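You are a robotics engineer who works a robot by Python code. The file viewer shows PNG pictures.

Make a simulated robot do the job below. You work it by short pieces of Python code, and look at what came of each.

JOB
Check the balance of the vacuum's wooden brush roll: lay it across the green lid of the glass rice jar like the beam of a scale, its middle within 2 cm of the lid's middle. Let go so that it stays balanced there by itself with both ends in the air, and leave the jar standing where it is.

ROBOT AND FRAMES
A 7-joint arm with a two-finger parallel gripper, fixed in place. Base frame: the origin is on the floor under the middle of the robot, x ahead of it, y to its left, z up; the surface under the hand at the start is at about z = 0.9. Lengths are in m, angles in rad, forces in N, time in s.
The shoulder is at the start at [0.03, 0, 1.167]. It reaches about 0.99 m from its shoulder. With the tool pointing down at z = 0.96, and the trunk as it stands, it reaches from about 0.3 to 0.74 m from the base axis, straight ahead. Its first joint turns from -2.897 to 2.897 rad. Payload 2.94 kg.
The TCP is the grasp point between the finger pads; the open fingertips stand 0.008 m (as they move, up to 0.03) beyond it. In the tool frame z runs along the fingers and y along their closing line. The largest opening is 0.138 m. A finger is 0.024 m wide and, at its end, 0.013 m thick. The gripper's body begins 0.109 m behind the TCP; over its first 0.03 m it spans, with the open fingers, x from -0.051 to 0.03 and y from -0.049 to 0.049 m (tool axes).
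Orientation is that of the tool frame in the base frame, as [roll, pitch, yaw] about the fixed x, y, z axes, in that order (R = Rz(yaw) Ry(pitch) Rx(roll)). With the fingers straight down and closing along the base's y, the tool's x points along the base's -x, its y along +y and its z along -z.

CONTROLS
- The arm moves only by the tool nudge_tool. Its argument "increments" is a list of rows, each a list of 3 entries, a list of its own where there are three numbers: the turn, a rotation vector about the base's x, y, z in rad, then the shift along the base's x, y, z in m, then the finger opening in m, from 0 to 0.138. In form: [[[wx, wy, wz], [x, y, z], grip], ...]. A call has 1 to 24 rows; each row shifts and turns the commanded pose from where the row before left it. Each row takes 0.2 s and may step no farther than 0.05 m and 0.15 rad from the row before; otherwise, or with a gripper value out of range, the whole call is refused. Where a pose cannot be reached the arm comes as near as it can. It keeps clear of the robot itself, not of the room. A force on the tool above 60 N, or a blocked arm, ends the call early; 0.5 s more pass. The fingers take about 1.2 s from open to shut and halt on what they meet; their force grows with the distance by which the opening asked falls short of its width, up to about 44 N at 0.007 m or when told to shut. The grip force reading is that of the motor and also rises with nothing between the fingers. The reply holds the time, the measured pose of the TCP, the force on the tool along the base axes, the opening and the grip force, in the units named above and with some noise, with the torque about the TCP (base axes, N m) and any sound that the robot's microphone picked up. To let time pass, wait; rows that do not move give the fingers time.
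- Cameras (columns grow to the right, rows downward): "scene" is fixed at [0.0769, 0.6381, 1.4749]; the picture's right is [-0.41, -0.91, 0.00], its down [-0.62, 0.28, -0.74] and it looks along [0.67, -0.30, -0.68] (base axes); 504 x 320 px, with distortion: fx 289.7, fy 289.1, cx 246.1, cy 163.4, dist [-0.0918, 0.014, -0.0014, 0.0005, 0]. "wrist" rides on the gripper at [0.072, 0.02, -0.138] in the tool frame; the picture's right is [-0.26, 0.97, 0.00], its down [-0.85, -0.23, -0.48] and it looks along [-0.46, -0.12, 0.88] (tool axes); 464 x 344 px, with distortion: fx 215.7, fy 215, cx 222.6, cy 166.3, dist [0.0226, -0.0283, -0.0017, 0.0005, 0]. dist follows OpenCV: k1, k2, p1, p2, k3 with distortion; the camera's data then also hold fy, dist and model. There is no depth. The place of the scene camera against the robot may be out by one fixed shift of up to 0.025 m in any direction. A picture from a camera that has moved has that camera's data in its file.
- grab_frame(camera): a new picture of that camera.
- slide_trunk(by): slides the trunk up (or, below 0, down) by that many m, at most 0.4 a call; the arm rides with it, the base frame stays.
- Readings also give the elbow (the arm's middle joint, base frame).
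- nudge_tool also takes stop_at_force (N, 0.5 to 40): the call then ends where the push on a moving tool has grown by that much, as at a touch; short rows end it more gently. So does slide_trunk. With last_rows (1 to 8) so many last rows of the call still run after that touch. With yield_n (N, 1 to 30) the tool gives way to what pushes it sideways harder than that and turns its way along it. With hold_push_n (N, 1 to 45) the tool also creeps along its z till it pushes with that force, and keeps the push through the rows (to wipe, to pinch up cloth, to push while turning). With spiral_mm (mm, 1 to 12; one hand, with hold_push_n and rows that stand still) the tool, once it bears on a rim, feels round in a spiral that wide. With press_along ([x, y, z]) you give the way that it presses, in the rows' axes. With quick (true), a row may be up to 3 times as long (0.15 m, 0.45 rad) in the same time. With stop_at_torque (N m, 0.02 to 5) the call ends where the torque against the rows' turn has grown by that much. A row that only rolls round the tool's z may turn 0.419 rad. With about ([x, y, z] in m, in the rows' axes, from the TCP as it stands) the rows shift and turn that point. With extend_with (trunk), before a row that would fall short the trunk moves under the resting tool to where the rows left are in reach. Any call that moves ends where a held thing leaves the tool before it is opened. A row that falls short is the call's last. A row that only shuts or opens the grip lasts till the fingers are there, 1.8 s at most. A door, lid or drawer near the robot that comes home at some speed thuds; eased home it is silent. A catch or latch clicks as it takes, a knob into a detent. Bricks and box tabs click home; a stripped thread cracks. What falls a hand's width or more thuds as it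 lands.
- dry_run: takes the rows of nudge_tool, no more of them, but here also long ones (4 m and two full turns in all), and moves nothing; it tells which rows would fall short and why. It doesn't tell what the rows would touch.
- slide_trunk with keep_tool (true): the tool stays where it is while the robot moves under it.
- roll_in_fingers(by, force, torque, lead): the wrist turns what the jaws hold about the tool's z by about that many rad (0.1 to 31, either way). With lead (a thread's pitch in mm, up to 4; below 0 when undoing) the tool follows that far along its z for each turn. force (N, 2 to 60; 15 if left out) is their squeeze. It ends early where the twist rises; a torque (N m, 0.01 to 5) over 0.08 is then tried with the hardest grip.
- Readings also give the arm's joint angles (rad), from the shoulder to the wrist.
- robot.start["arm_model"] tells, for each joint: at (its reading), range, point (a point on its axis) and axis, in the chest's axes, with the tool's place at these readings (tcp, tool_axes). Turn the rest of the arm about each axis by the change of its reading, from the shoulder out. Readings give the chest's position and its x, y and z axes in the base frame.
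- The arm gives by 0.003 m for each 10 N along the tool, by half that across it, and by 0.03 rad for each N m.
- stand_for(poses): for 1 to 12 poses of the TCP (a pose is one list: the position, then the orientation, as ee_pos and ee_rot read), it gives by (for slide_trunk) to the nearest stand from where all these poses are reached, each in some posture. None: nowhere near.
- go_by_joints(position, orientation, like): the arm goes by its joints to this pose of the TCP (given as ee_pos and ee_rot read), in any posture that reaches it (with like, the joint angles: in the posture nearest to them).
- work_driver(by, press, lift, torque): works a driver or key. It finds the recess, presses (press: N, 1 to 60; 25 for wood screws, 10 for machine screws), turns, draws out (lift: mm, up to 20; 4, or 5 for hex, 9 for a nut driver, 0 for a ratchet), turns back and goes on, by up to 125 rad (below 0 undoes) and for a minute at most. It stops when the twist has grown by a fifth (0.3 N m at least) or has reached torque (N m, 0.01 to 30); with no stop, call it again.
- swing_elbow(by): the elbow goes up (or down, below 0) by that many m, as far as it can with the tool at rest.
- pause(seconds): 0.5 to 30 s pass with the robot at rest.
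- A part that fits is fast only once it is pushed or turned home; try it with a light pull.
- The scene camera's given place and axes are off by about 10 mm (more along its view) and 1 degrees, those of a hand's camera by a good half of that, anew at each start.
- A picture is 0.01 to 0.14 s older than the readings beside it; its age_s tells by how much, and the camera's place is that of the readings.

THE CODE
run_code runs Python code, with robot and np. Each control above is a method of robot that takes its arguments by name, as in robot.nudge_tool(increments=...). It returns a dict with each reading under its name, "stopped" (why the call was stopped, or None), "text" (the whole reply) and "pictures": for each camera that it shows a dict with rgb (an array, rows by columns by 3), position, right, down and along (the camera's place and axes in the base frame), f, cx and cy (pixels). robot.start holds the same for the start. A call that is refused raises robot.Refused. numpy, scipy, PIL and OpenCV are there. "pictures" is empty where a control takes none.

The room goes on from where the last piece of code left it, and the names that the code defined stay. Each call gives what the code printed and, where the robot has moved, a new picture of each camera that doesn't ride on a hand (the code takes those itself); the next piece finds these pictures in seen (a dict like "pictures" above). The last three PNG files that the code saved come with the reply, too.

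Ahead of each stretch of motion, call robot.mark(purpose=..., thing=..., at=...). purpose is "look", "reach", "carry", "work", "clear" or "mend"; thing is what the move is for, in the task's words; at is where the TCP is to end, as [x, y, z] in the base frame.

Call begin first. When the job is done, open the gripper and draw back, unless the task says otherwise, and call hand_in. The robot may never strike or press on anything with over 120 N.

Request:
begin()

```text
The code runs in /workdir/runs/start0.
clock: 0.0
ee_pos: [0.369, 0.2015, 1.2266]
ee_rot: [3.141, -0.001, 3.141]
contact_force: [0.2, -0.8, 0.0]
moment: [-0.01, 0.02, 0.02]
width: 0.1379
grip_force: 0.1
joint angles: [-0.646, 0.028, -0.113, 1.721, 0.003, 1.393, 0.531]
elbow: [0.0684, 0.0204, 1.5231]
trunk travel left (down, up): [-0.387, 0.066]
chest position: [-0.0003, -0.0, 1.1668]
chest axes: [[1.0, 0.0004, 0.0], [-0.0004, 1.0, 0.0], [0.0, 0.0, 1.0]]
at 0 s; pictures: scene
```

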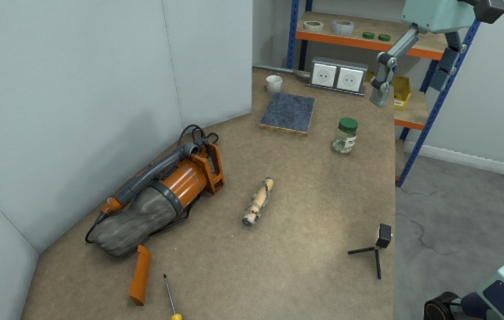

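```python
import cv2
from PIL import Image
print(robot.start.keys())
print(robot.start['text'])
print(robot.start['arm_model'])
s=robot.grab_frame(camera='scene'); w=robot.grab_frame(camera='wrist')
S0=s['pictures']['scene']; W0=w['pictures']['wrist']
for P in (S0,W0):
    print({k:v for k,v in P.items() if k!='rgb'})
def save(P,name,box=None,sc=3):
    im=Image.fromarray(np.asarray(P['rgb'],dtype=np.uint8))
    if box: im=im.crop(box)
    im.resize((int(im.width*sc),int(im.height*sc)),Image.BICUBIC).save(name)
save(S0,'s.png'); save(W0,'w.png'); save(S0,'sz.png',(220,100,380,240),7)
```

```text
dict_keys(['stopped', 'text', 'clock', 'ee_pos', 'ee_rot', 'contact_force', 'moment', 'width', 'grip_force', 'joint angles', 'elbow', 'trunk travel left (down, up)', 'chest position', 'chest axes', 'pictures', 'arm_model'])
clock: 0.0
ee_pos: [0.369, 0.2015, 1.2266]
ee_rot: [3.141, -0.001, 3.141]
contact_force: [0.2, -0.8, 0.0]
moment: [-0.01, 0.02, 0.02]
width: 0.1379
grip_force: 0.1
joint angles: [-0.646, 0.028, -0.113, 1.721, 0.003, 1.393, 0.531]
elbow: [0.0684, 0.0204, 1.5231]
trunk travel left (down, up): [-0.387, 0.066]
chest position: [-0.0003, -0.0, 1.1668]
chest axes: [[1.0, 0.0004, 0.0], [-0.0004, 1.0, 0.0], [0.0, 0.0, 1.0]]
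{'at': [-0.64507, 0.02758, -0.1138, 1.72124, 0.00314, 1.39312, 0.53041], 'range': [[-2.86234, 2.86234], [-1.46608, 2.05949], [-2.56563, 2.56563], [0.03491, 2.56563], [-2.86234, 2.86234], [-2.00713, 2.00713], [-3.00197, 3.00197]], 'point': [[0.03, 0.0, -0.14], [0.03, 0.0, 0.0], [0.0324, 0.0018, 0.108], [0.0674, 0.0233, 0.3589], [0.1676, 0.0822, 0.3728], [0.3697, 0.2008, 0.3307], [0.3697, 0.2008, 0.2607]], 'axis': [[0.0, 0.0, -1.0], [-0.6013, 0.7991, 0.0], [0.022, 0.0165, 0.9996], [-0.5066, 0.8622, -0.0031], [0.8489, 0.4982, -0.1768], [-0.5061, 0.8624, 0.0], [-0.0001, 0.0, -1.0]], 'slides': [False, False, False, False, False, False, False], 'tcp': [0.3696, 0.2008, 0.0587], 'tool_axes': [[-1.0, -0.0004, 0.0001], [-0.0004, 1.0, 0.0], [-0.0001, 0.0, -1.0]]}
{'position': array([0.0769, 0.6381, 1.4749]), 'right': array([-0.406 , -0.9139,  0.    ]), 'down': array([-0.619 ,  0.275 , -0.7357]), 'along': array([ 0.6723, -0.2987, -0.6773]), 'f': 289.7, 'cx': 246.1, 'cy': 163.4, 'fy': 289.1, 'dist': array([-0.0918,  0.014 , -0.0014,  0.0005,  0.    ]), 'model': 'radial', 'age_s': 0.033}
{'position': array([0.2966, 0.221 , 1.3654]), 'right': array([0.2612, 0.9653, 0.    ]), 'down': array([ 0.8497, -0.2299,  0.4745]), 'along': array([ 0.4581, -0.124 , -0.8802]), 'f': 215.7, 'cx': 222.6, 'cy': 166.3, 'fy': 215.0, 'dist': array([ 0.0226, -0.0283, -0.0017,  0.0005,  0.    ]), 'model': 'radial', 'age_s': 0.031}
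at 0 s; pictures: s.png, w.png, sz.png
```

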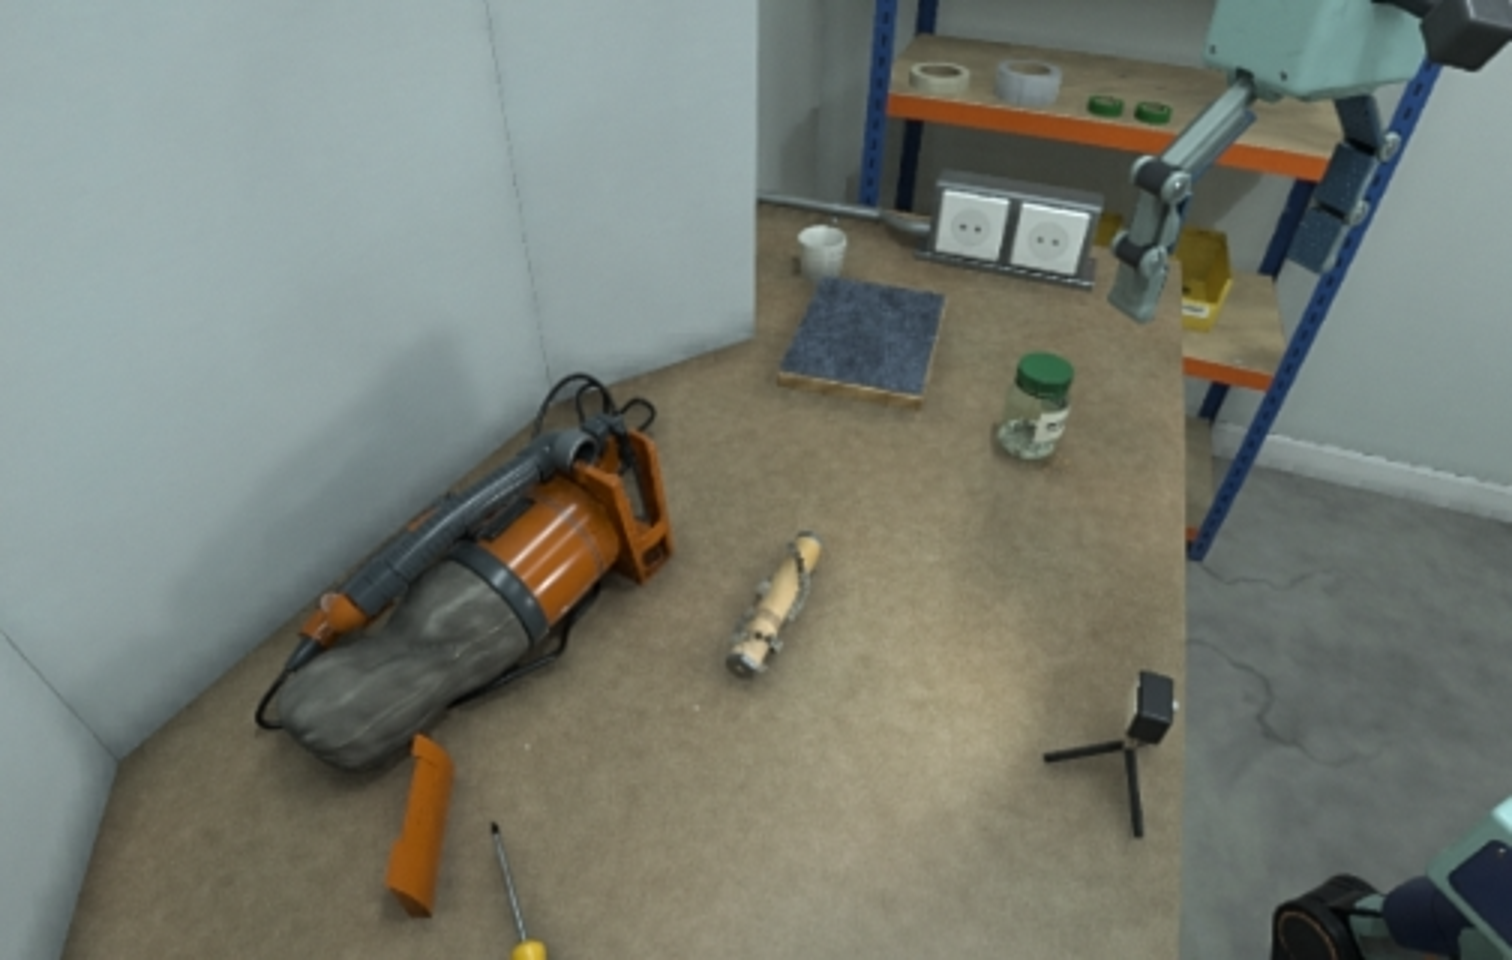

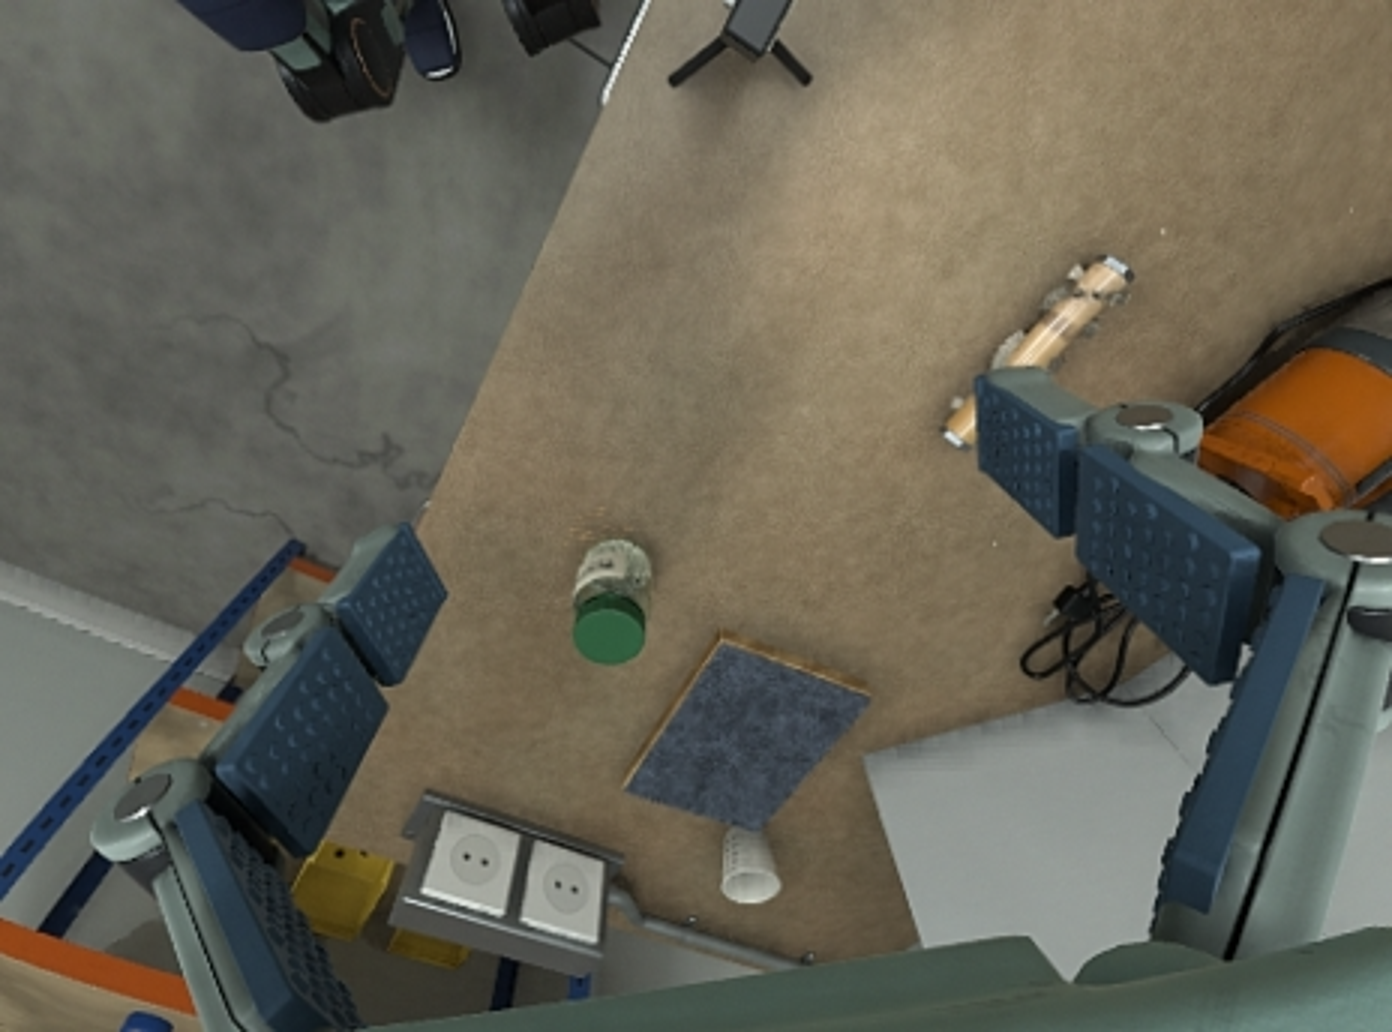

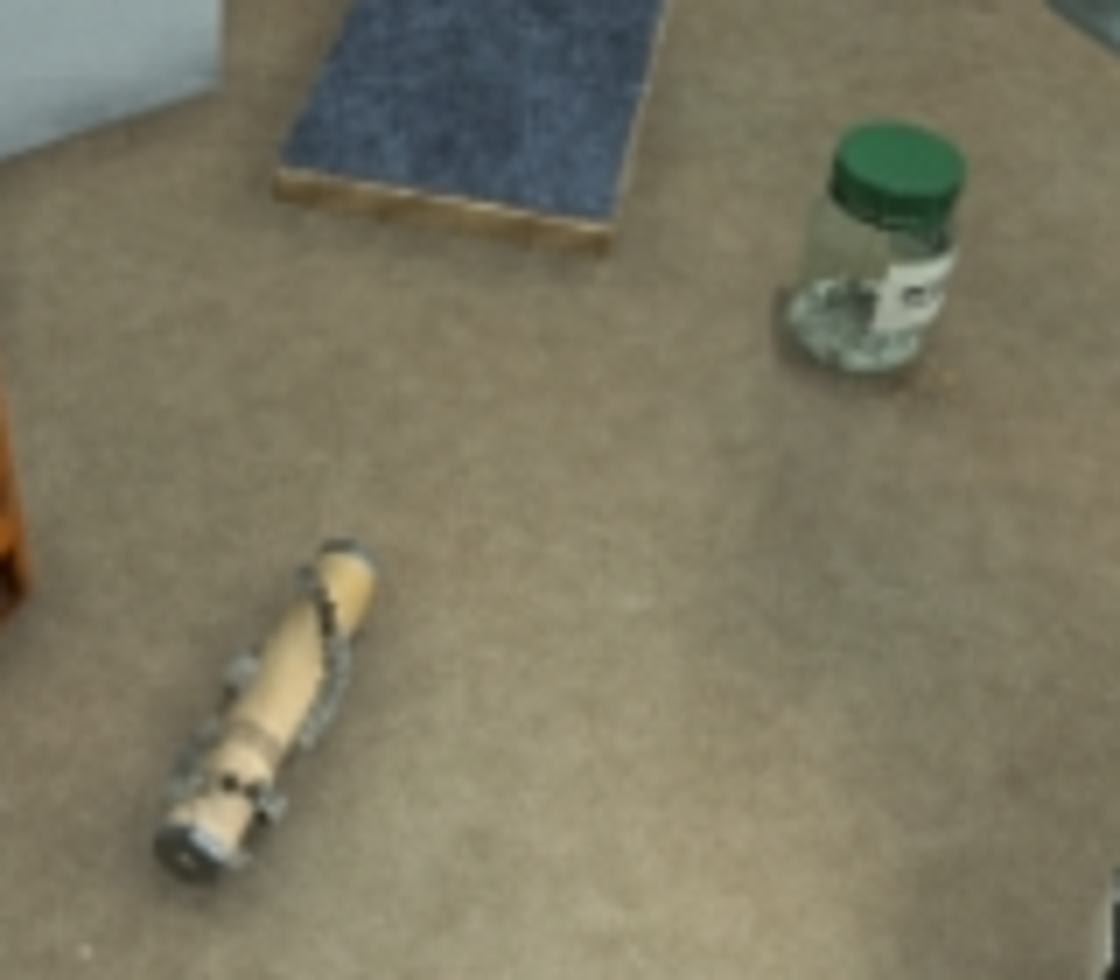

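```python
def K(P): return np.array([[P['f'],0,P['cx']],[0,P['fy'],P['cy']],[0,0,1.]])
def ray(P,u,v):
    x,y=cv2.undistortPoints(np.array([[[u,v]]],float),K(P),np.array(P['dist'],float))[0,0]
    d=x*np.array(P['right'])+y*np.array(P['down'])+np.array(P['along'])
    return np.array(P['position']),d/np.linalg.norm(d)
def proj(P,X):
    X=np.atleast_2d(X)-np.array(P['position'])
    C=X@np.array([P['right'],P['down'],P['along']]).T
    return cv2.projectPoints(C,np.zeros(3),np.zeros(3),K(P),np.array(P['dist'],float))[0][:,0]
def onz(P,u,v,z):
    o,d=ray(P,u,v); return o+d*(z-o[2])/d[2]
def tri(*obs):
    A=np.zeros((3,3));b=np.zeros(3);R=[]
    for P,u,v in obs:
        o,d=ray(P,u,v);M=np.eye(3)-np.outer(d,d);A+=M;b+=M@o;R.append((o,M))
    X=np.linalg.solve(A,b)
    return X.round(4),[round(float(np.linalg.norm(M@(X-o))),4) for o,M in R]
def p3(u,v): return ((u+.5)/3-.5,(v+.5)/3-.5)
def pz(u,v,x0,y0,sc): return (x0+(u+.5)/sc-.5,y0+(v+.5)/sc-.5)
np.set_printoptions(precision=4,suppress=True)
print('lid',tri((S0,*pz(899,160,220,100,7)),(W0,*p3(609,635))))
print('near end',tri((S0,*pz(188,858,220,100,7)),(W0,*p3(1120,265))))
print('far end',tri((S0,*pz(348,560,220,100,7)),(W0,*p3(952,440))))
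print('crumb',tri((S0,*p3(697,708)),(W0,*p3(1163,231))))
print('crumb2',tri((S0,*p3(527,746)),(W0,*p3(1351,210))))
print('tile',tri((S0,*p3(922,397)),(W0,*p3(722,637))))
print('tile2',tri((S0,*p3(780,373)),(W0,*p3(871,697))))
print('tripod',tri((S0,*p3(1046,758)),(W0,*p3(809,82))))
save(W0,'wz.png',(300,70,400,160),10); save(W0,'wj.png',(170,165,240,235),12); save(S0,'sz.png',(230,165,290,235),14)
```

```text
lid (array([0.5729, 0.1034, 1.0139]), [0.0007, 0.0007])
near end (array([0.4331, 0.4789, 0.9341]), [0.0003, 0.0003])
far end (array([0.5289, 0.3701, 0.9349]), [0.0022, 0.0022])
crumb (array([0.4253, 0.5177, 0.9134]), [0.0007, 0.0007])
crumb2 (array([0.444 , 0.6437, 0.9116]), [0.0021, 0.0021])
tile (array([0.6611, 0.1702, 0.9386]), [0.0023, 0.0023])
tile2 (array([0.7656, 0.2837, 0.935 ]), [0.0011, 0.0011])
tripod (array([0.2823, 0.3072, 0.9179]), [0.0025, 0.0025])
at 0 s; pictures: wz.png, wj.png, sz.png
```

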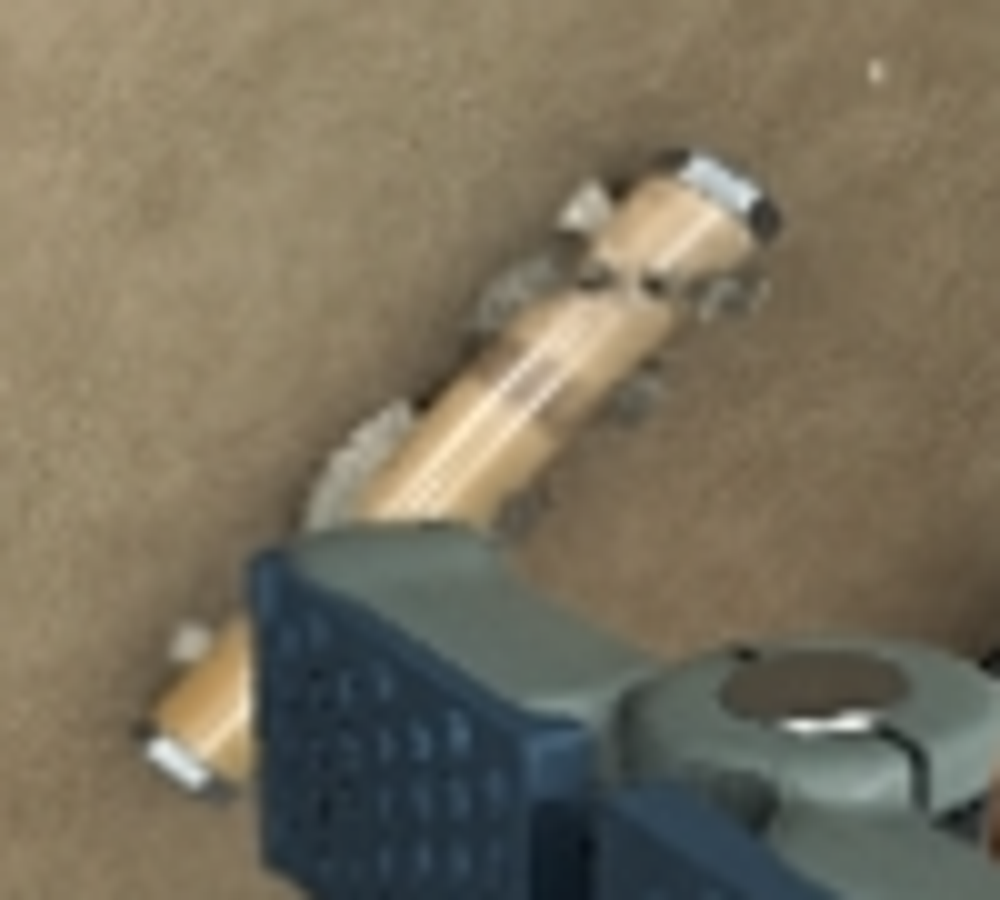

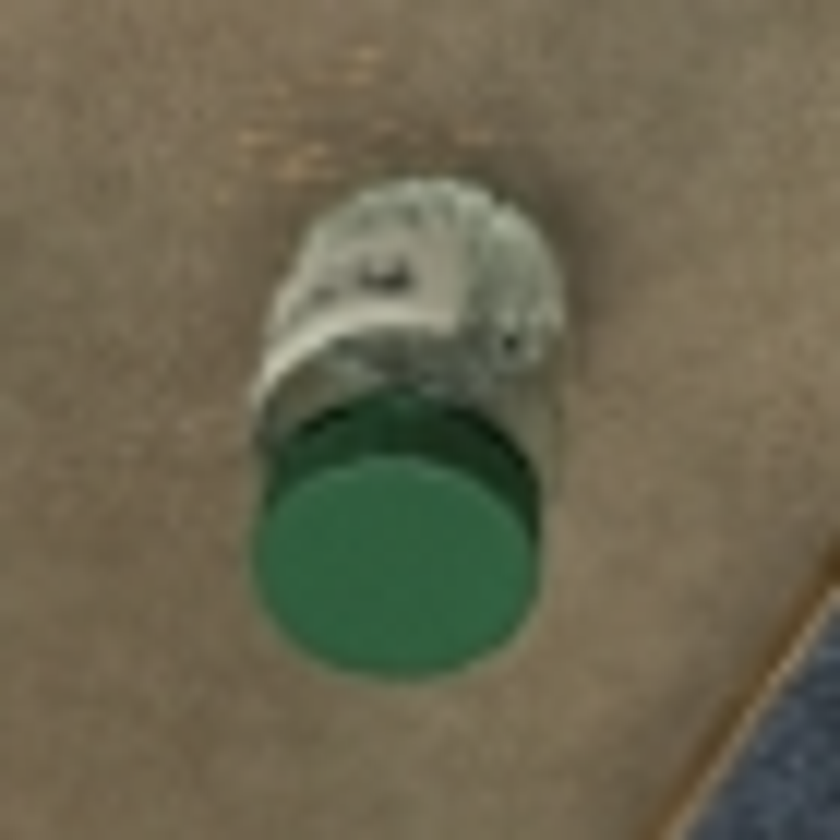

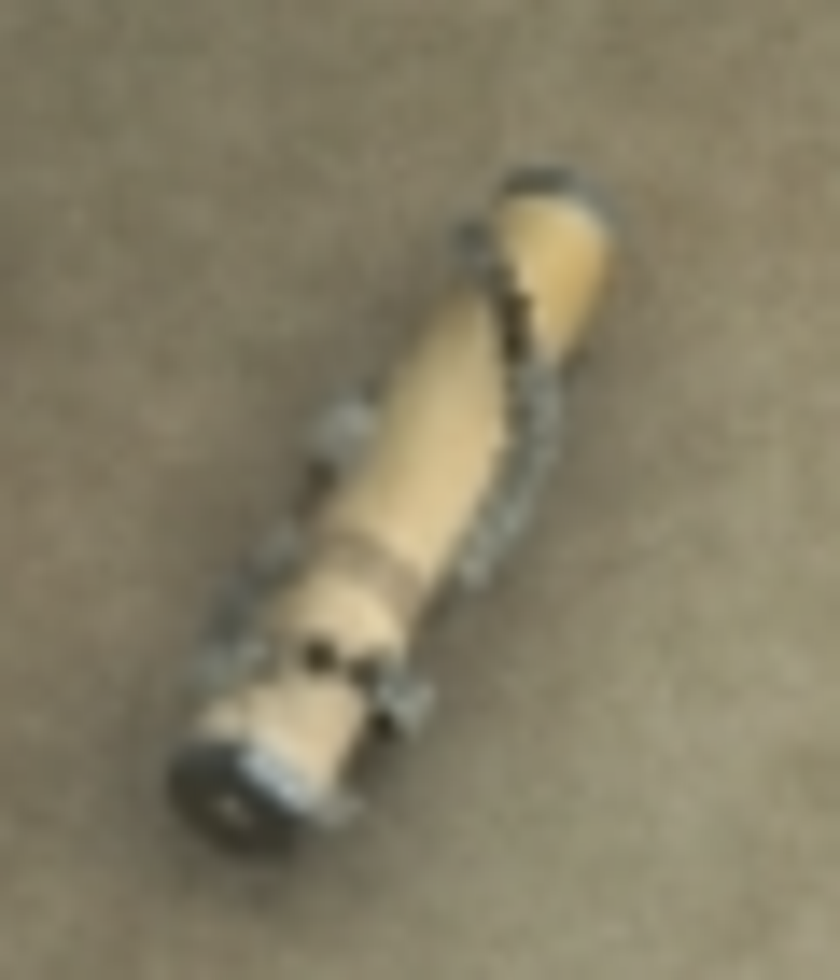

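```python
from scipy.spatial.transform import Rotation as Rot
def Rdown(a): return Rot.from_euler('z',a)*Rot.from_euler('xyz',[np.pi,0,np.pi])
def state():
    r=robot.grab_frame(camera='wrist'); return r
def rows_line(dp,rv,g0,g1,n):
    t=np.linspace(0,1,n+1); s=0.5-0.5*np.cos(np.pi*t)
    return [[list(map(float,np.array(rv)*(s[i+1]-s[i]))),list(map(float,np.array(dp)*(s[i+1]-s[i]))),float(g0+(g1-g0)*s[i+1])] for i in range(n)]
r=robot.start
ang=np.radians(-48.6)
tgt=np.array([0.481,0.4245,1.02])
rv=(Rdown(ang)*Rot.from_euler('xyz',r['ee_rot']).inv()).as_rotvec()
rows=rows_line(tgt-np.array(r['ee_pos']),rv,0.138,0.08,13)
print(robot.dry_run(increments=rows+[[[0,0,0],[0,0,-0.1],0.08],[[0,0,0],[0,0,0.15],0.03],[[0,0,0],[0.092,-0.32,0],0.03],[[0,0,0],[0,0,-0.05],0.03]])['text'])
robot.mark(purpose='reach',thing='wooden brush roll',at=[0.481,0.4245,0.93])
r=robot.nudge_tool(increments=rows); print(r['text'])
w=state(); print(w['text']); W1=w['pictures']['wrist']; save(W1,'w.png')
S1=robot.grab_frame(camera='scene')['pictures']['scene']; save(S1,'s.png')
```

```text
every row is in reach
clock: 3.1
ee_pos: [0.4792, 0.4252, 1.0183]
ee_rot: [-3.141, -0.003, 2.299]
contact_force: [0.4, 0.6, 0.7]
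moment: [0.01, -0.01, -0.02]
width: 0.0803
grip_force: 0.0
joint angles: [-0.833, 0.806, -0.141, 1.161, 0.113, 1.183, 1.536]
elbow: [0.2241, 0.2078, 1.3909]
joints allow a turn about the tool's z of: [1.745, -5.061]
trunk travel left (down, up): [-0.387, 0.066]
chest position: [-0.0003, -0.0, 1.1668]
chest axes: [[1.0, 0.0, 0.0001], [0.0, 1.0, 0.0], [-0.0001, 0.0, 1.0]]
taken
at 3 s; pictures: scene, w.png, s.png
```

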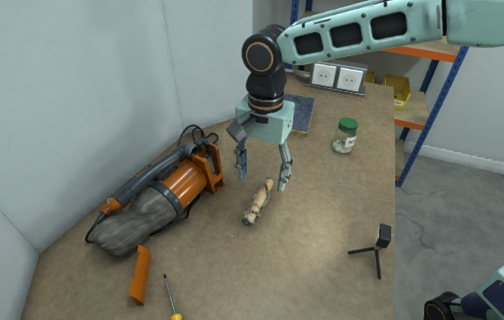

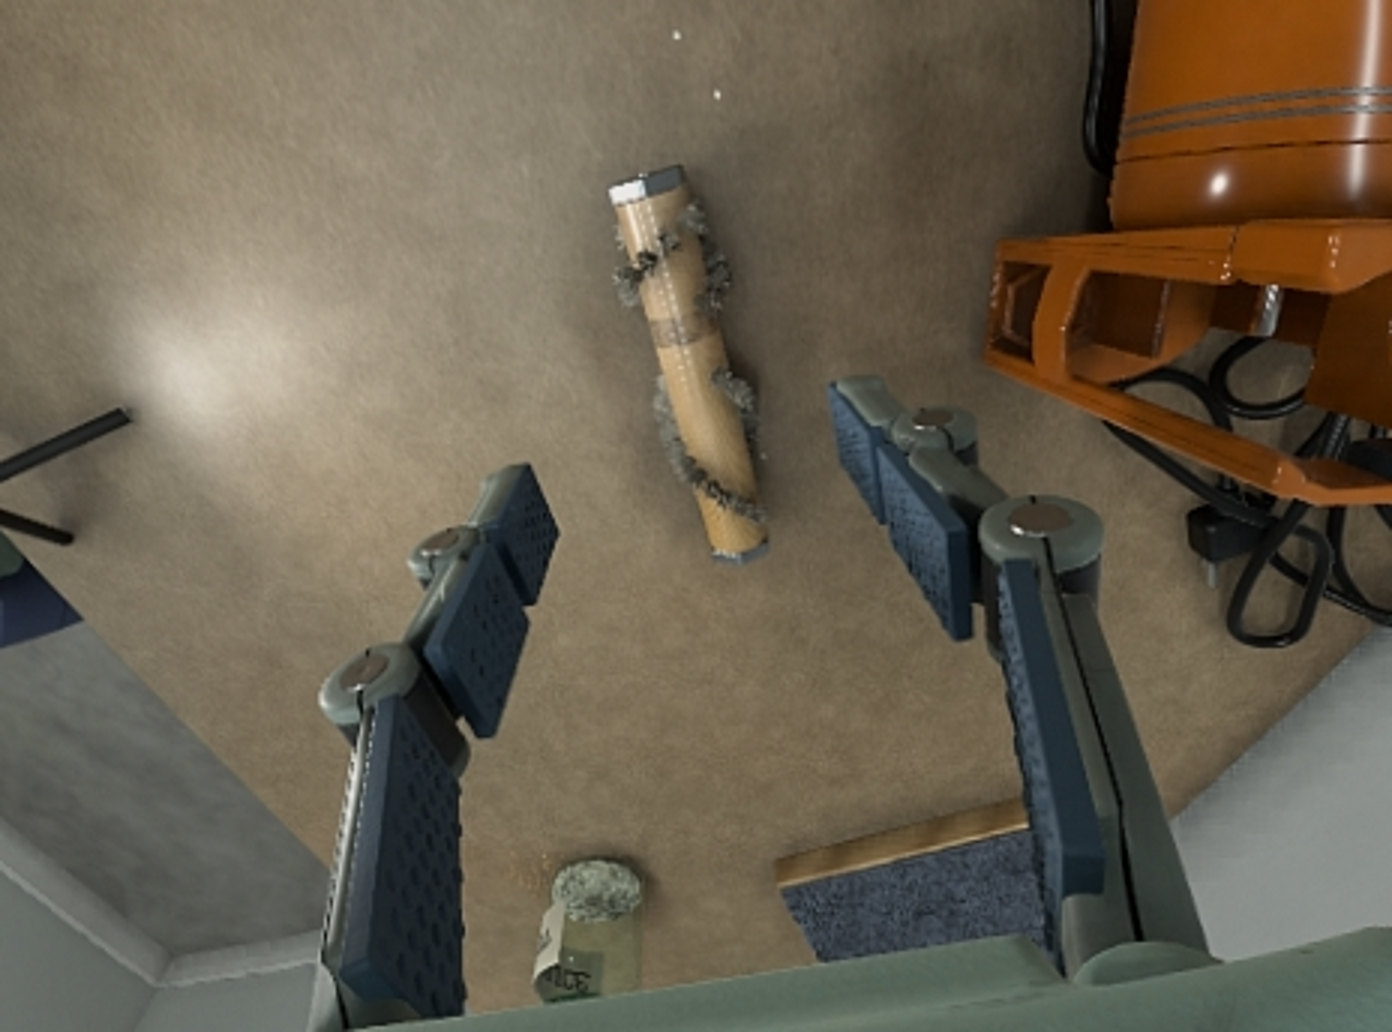

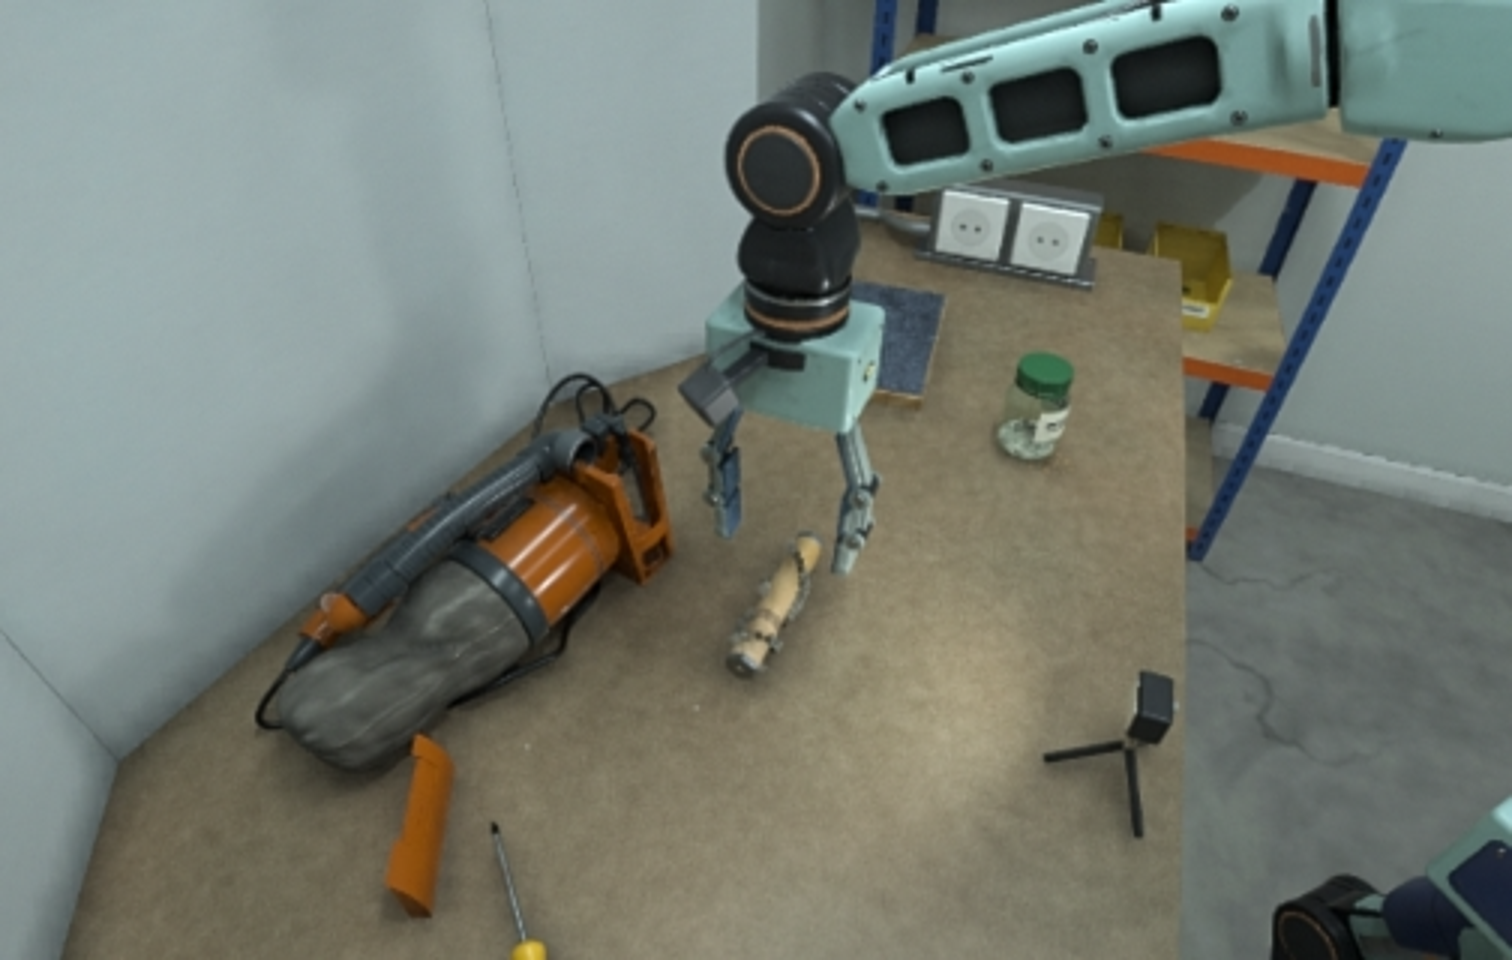

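```python
def avg(cam,n=6):
    Ps=[robot.grab_frame(camera=cam)['pictures'][cam] for i in range(n)]
    P=dict(Ps[0]); P['rgb']=np.mean([np.asarray(p['rgb'],float) for p in Ps],0)
    for k in('position','right','down','along'): P[k]=np.mean([p[k] for p in Ps],0)
    return P
print({k:v for k,v in W1.items() if k!='rgb'})
W1=avg('wrist'); S1=avg('scene')
print({k:v for k,v in W1.items() if k!='rgb'})
save(W1,'wz.png',(150,40,310,210),7)
print('crumb',tri((W1,*p3(717,94)),(W0,*p3(1163,231))),tri((W1,*p3(717,94)),(S0,*p3(697,708))))
print('crumb',tri((W1,*p3(677,35)),(W0,*p3(1163,231))),tri((W1,*p3(677,35)),(S0,*p3(697,708))))
print('tripod',tri((W1,*p3(127,415)),(W0,*p3(809,82))))
print('tile',tri((W1,*p3(779,887)),(W0,*p3(722,637))))
save(S1,'sz.png',(215,120,315,240),9)
print(w.keys())
```

```text
{'position': array([0.4482, 0.4911, 1.1584]), 'right': array([0.8961, 0.4438, 0.0003]), 'down': array([ 0.3904, -0.7887,  0.4748]), 'along': array([ 0.2109, -0.4253, -0.8801]), 'f': 215.7, 'cx': 222.6, 'cy': 166.3, 'fy': 215.0, 'dist': array([ 0.0226, -0.0283, -0.0017,  0.0005,  0.    ]), 'model': 'radial', 'age_s': 0.022}
{'position': array([0.4482, 0.4911, 1.1584]), 'right': array([0.8961, 0.4438, 0.0003]), 'down': array([ 0.3904, -0.7887,  0.4748]), 'along': array([ 0.2109, -0.4253, -0.8801]), 'f': 215.7, 'cx': 222.6, 'cy': 166.3, 'fy': 215.0, 'dist': array([ 0.0226, -0.0283, -0.0017,  0.0005,  0.    ]), 'model': 'radial', 'age_s': 0.022}
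crumb (array([0.4417, 0.5191, 0.9011]), [0.015, 0.015]) (array([0.4546, 0.5121, 0.8707]), [0.0038, 0.0038])
crumb (array([0.4323, 0.5241, 0.8989]), [0.0044, 0.0044]) (array([0.4347, 0.5184, 0.9022]), [0.0033, 0.0033])
tripod (array([0.2876, 0.3081, 0.9075]), [0.004, 0.004])
tile (array([0.6788, 0.1678, 0.9216]), [0.0048, 0.0048])
dict_keys(['stopped', 'text', 'taken', 'pictures'])
at 3 s; pictures: wz.png, sz.png
```

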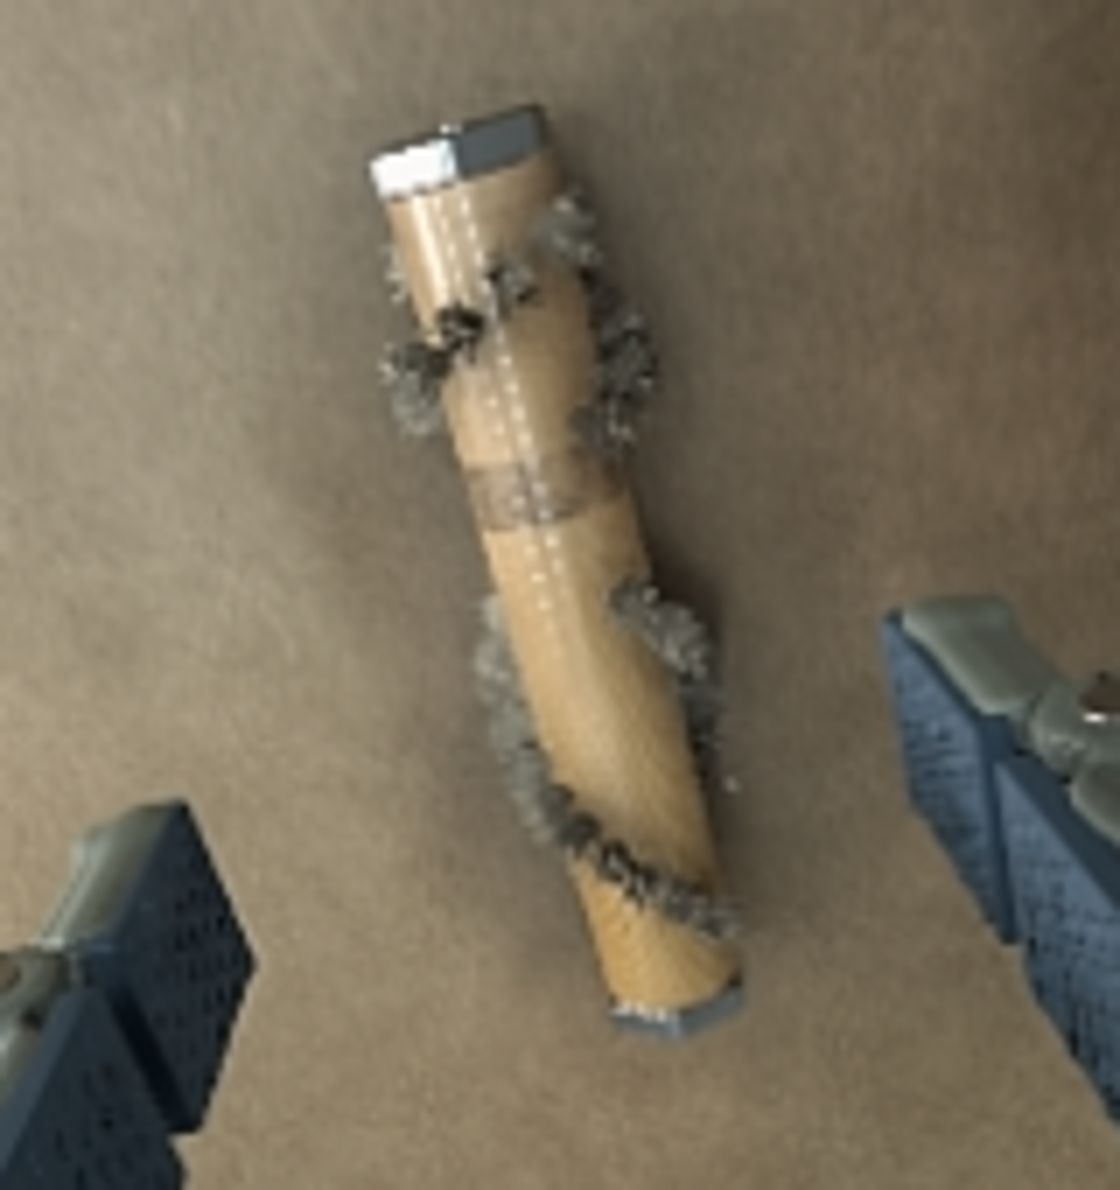

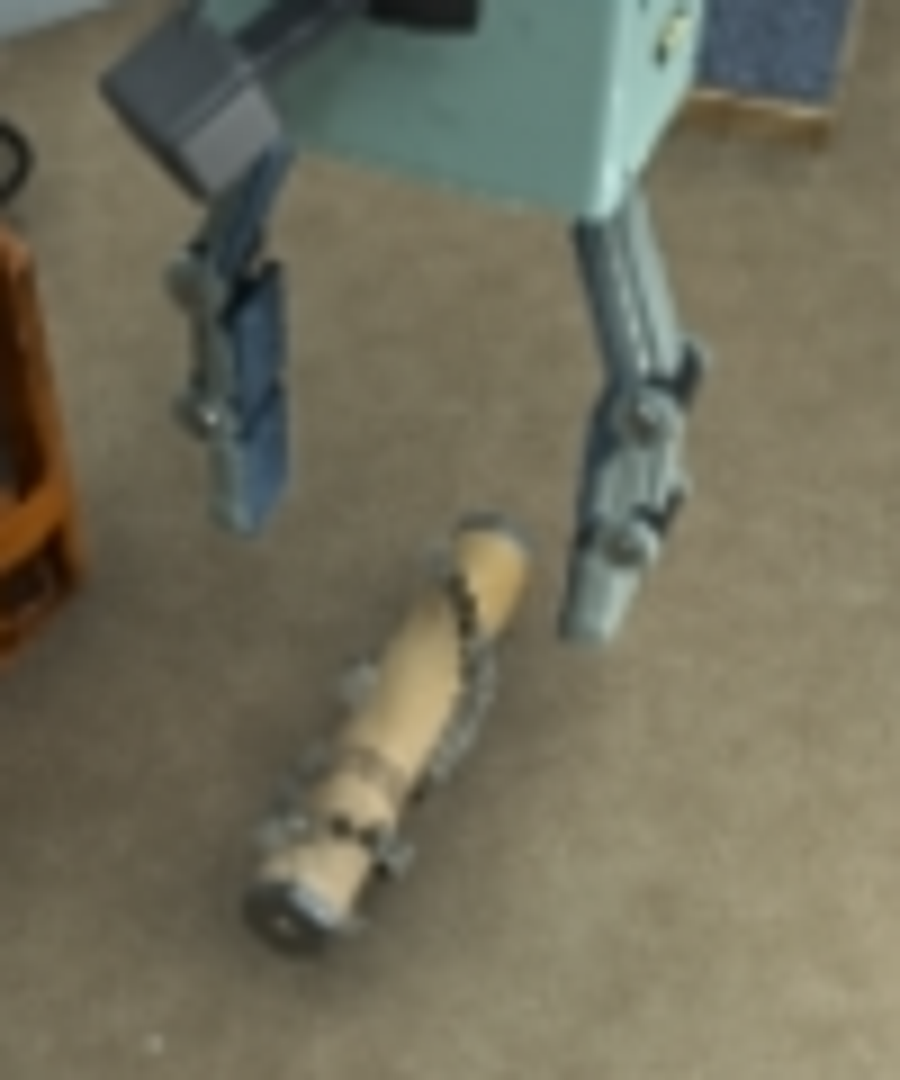

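```python
def rect(P,z,x0=0.25,x1=0.8,y0=0.0,y1=0.65,res=0.001):
    xs=np.arange(x0,x1,res); ys=np.arange(y0,y1,res)
    X,Y=np.meshgrid(xs,ys); pts=np.c_[X.ravel(),Y.ravel(),np.full(X.size,z)]
    C=(pts-P['position'])@np.array([P['right'],P['down'],P['along']]).T
    uv=proj(P,pts).astype(np.float32); uv[(np.hypot(C[:,0],C[:,1])>1.5*C[:,2])]=-10
    return cv2.remap(np.asarray(P['rgb'],np.float32),uv[:,0].reshape(X.shape),uv[:,1].reshape(X.shape),cv2.INTER_CUBIC)
A=rect(W0,0.9);B=rect(W1,0.9);C=rect(S0,0.9)
Image.fromarray(np.clip(np.hstack([A,B,C]),0,255).astype(np.uint8)).save('r.png')
save(W1,'wf.png',(140,110,340,230),7)
save(W0,'wf0.png',(100,110,380,240),5)
```

```text
at 3 s; pictures: r.png, wf.png, wf0.png
```

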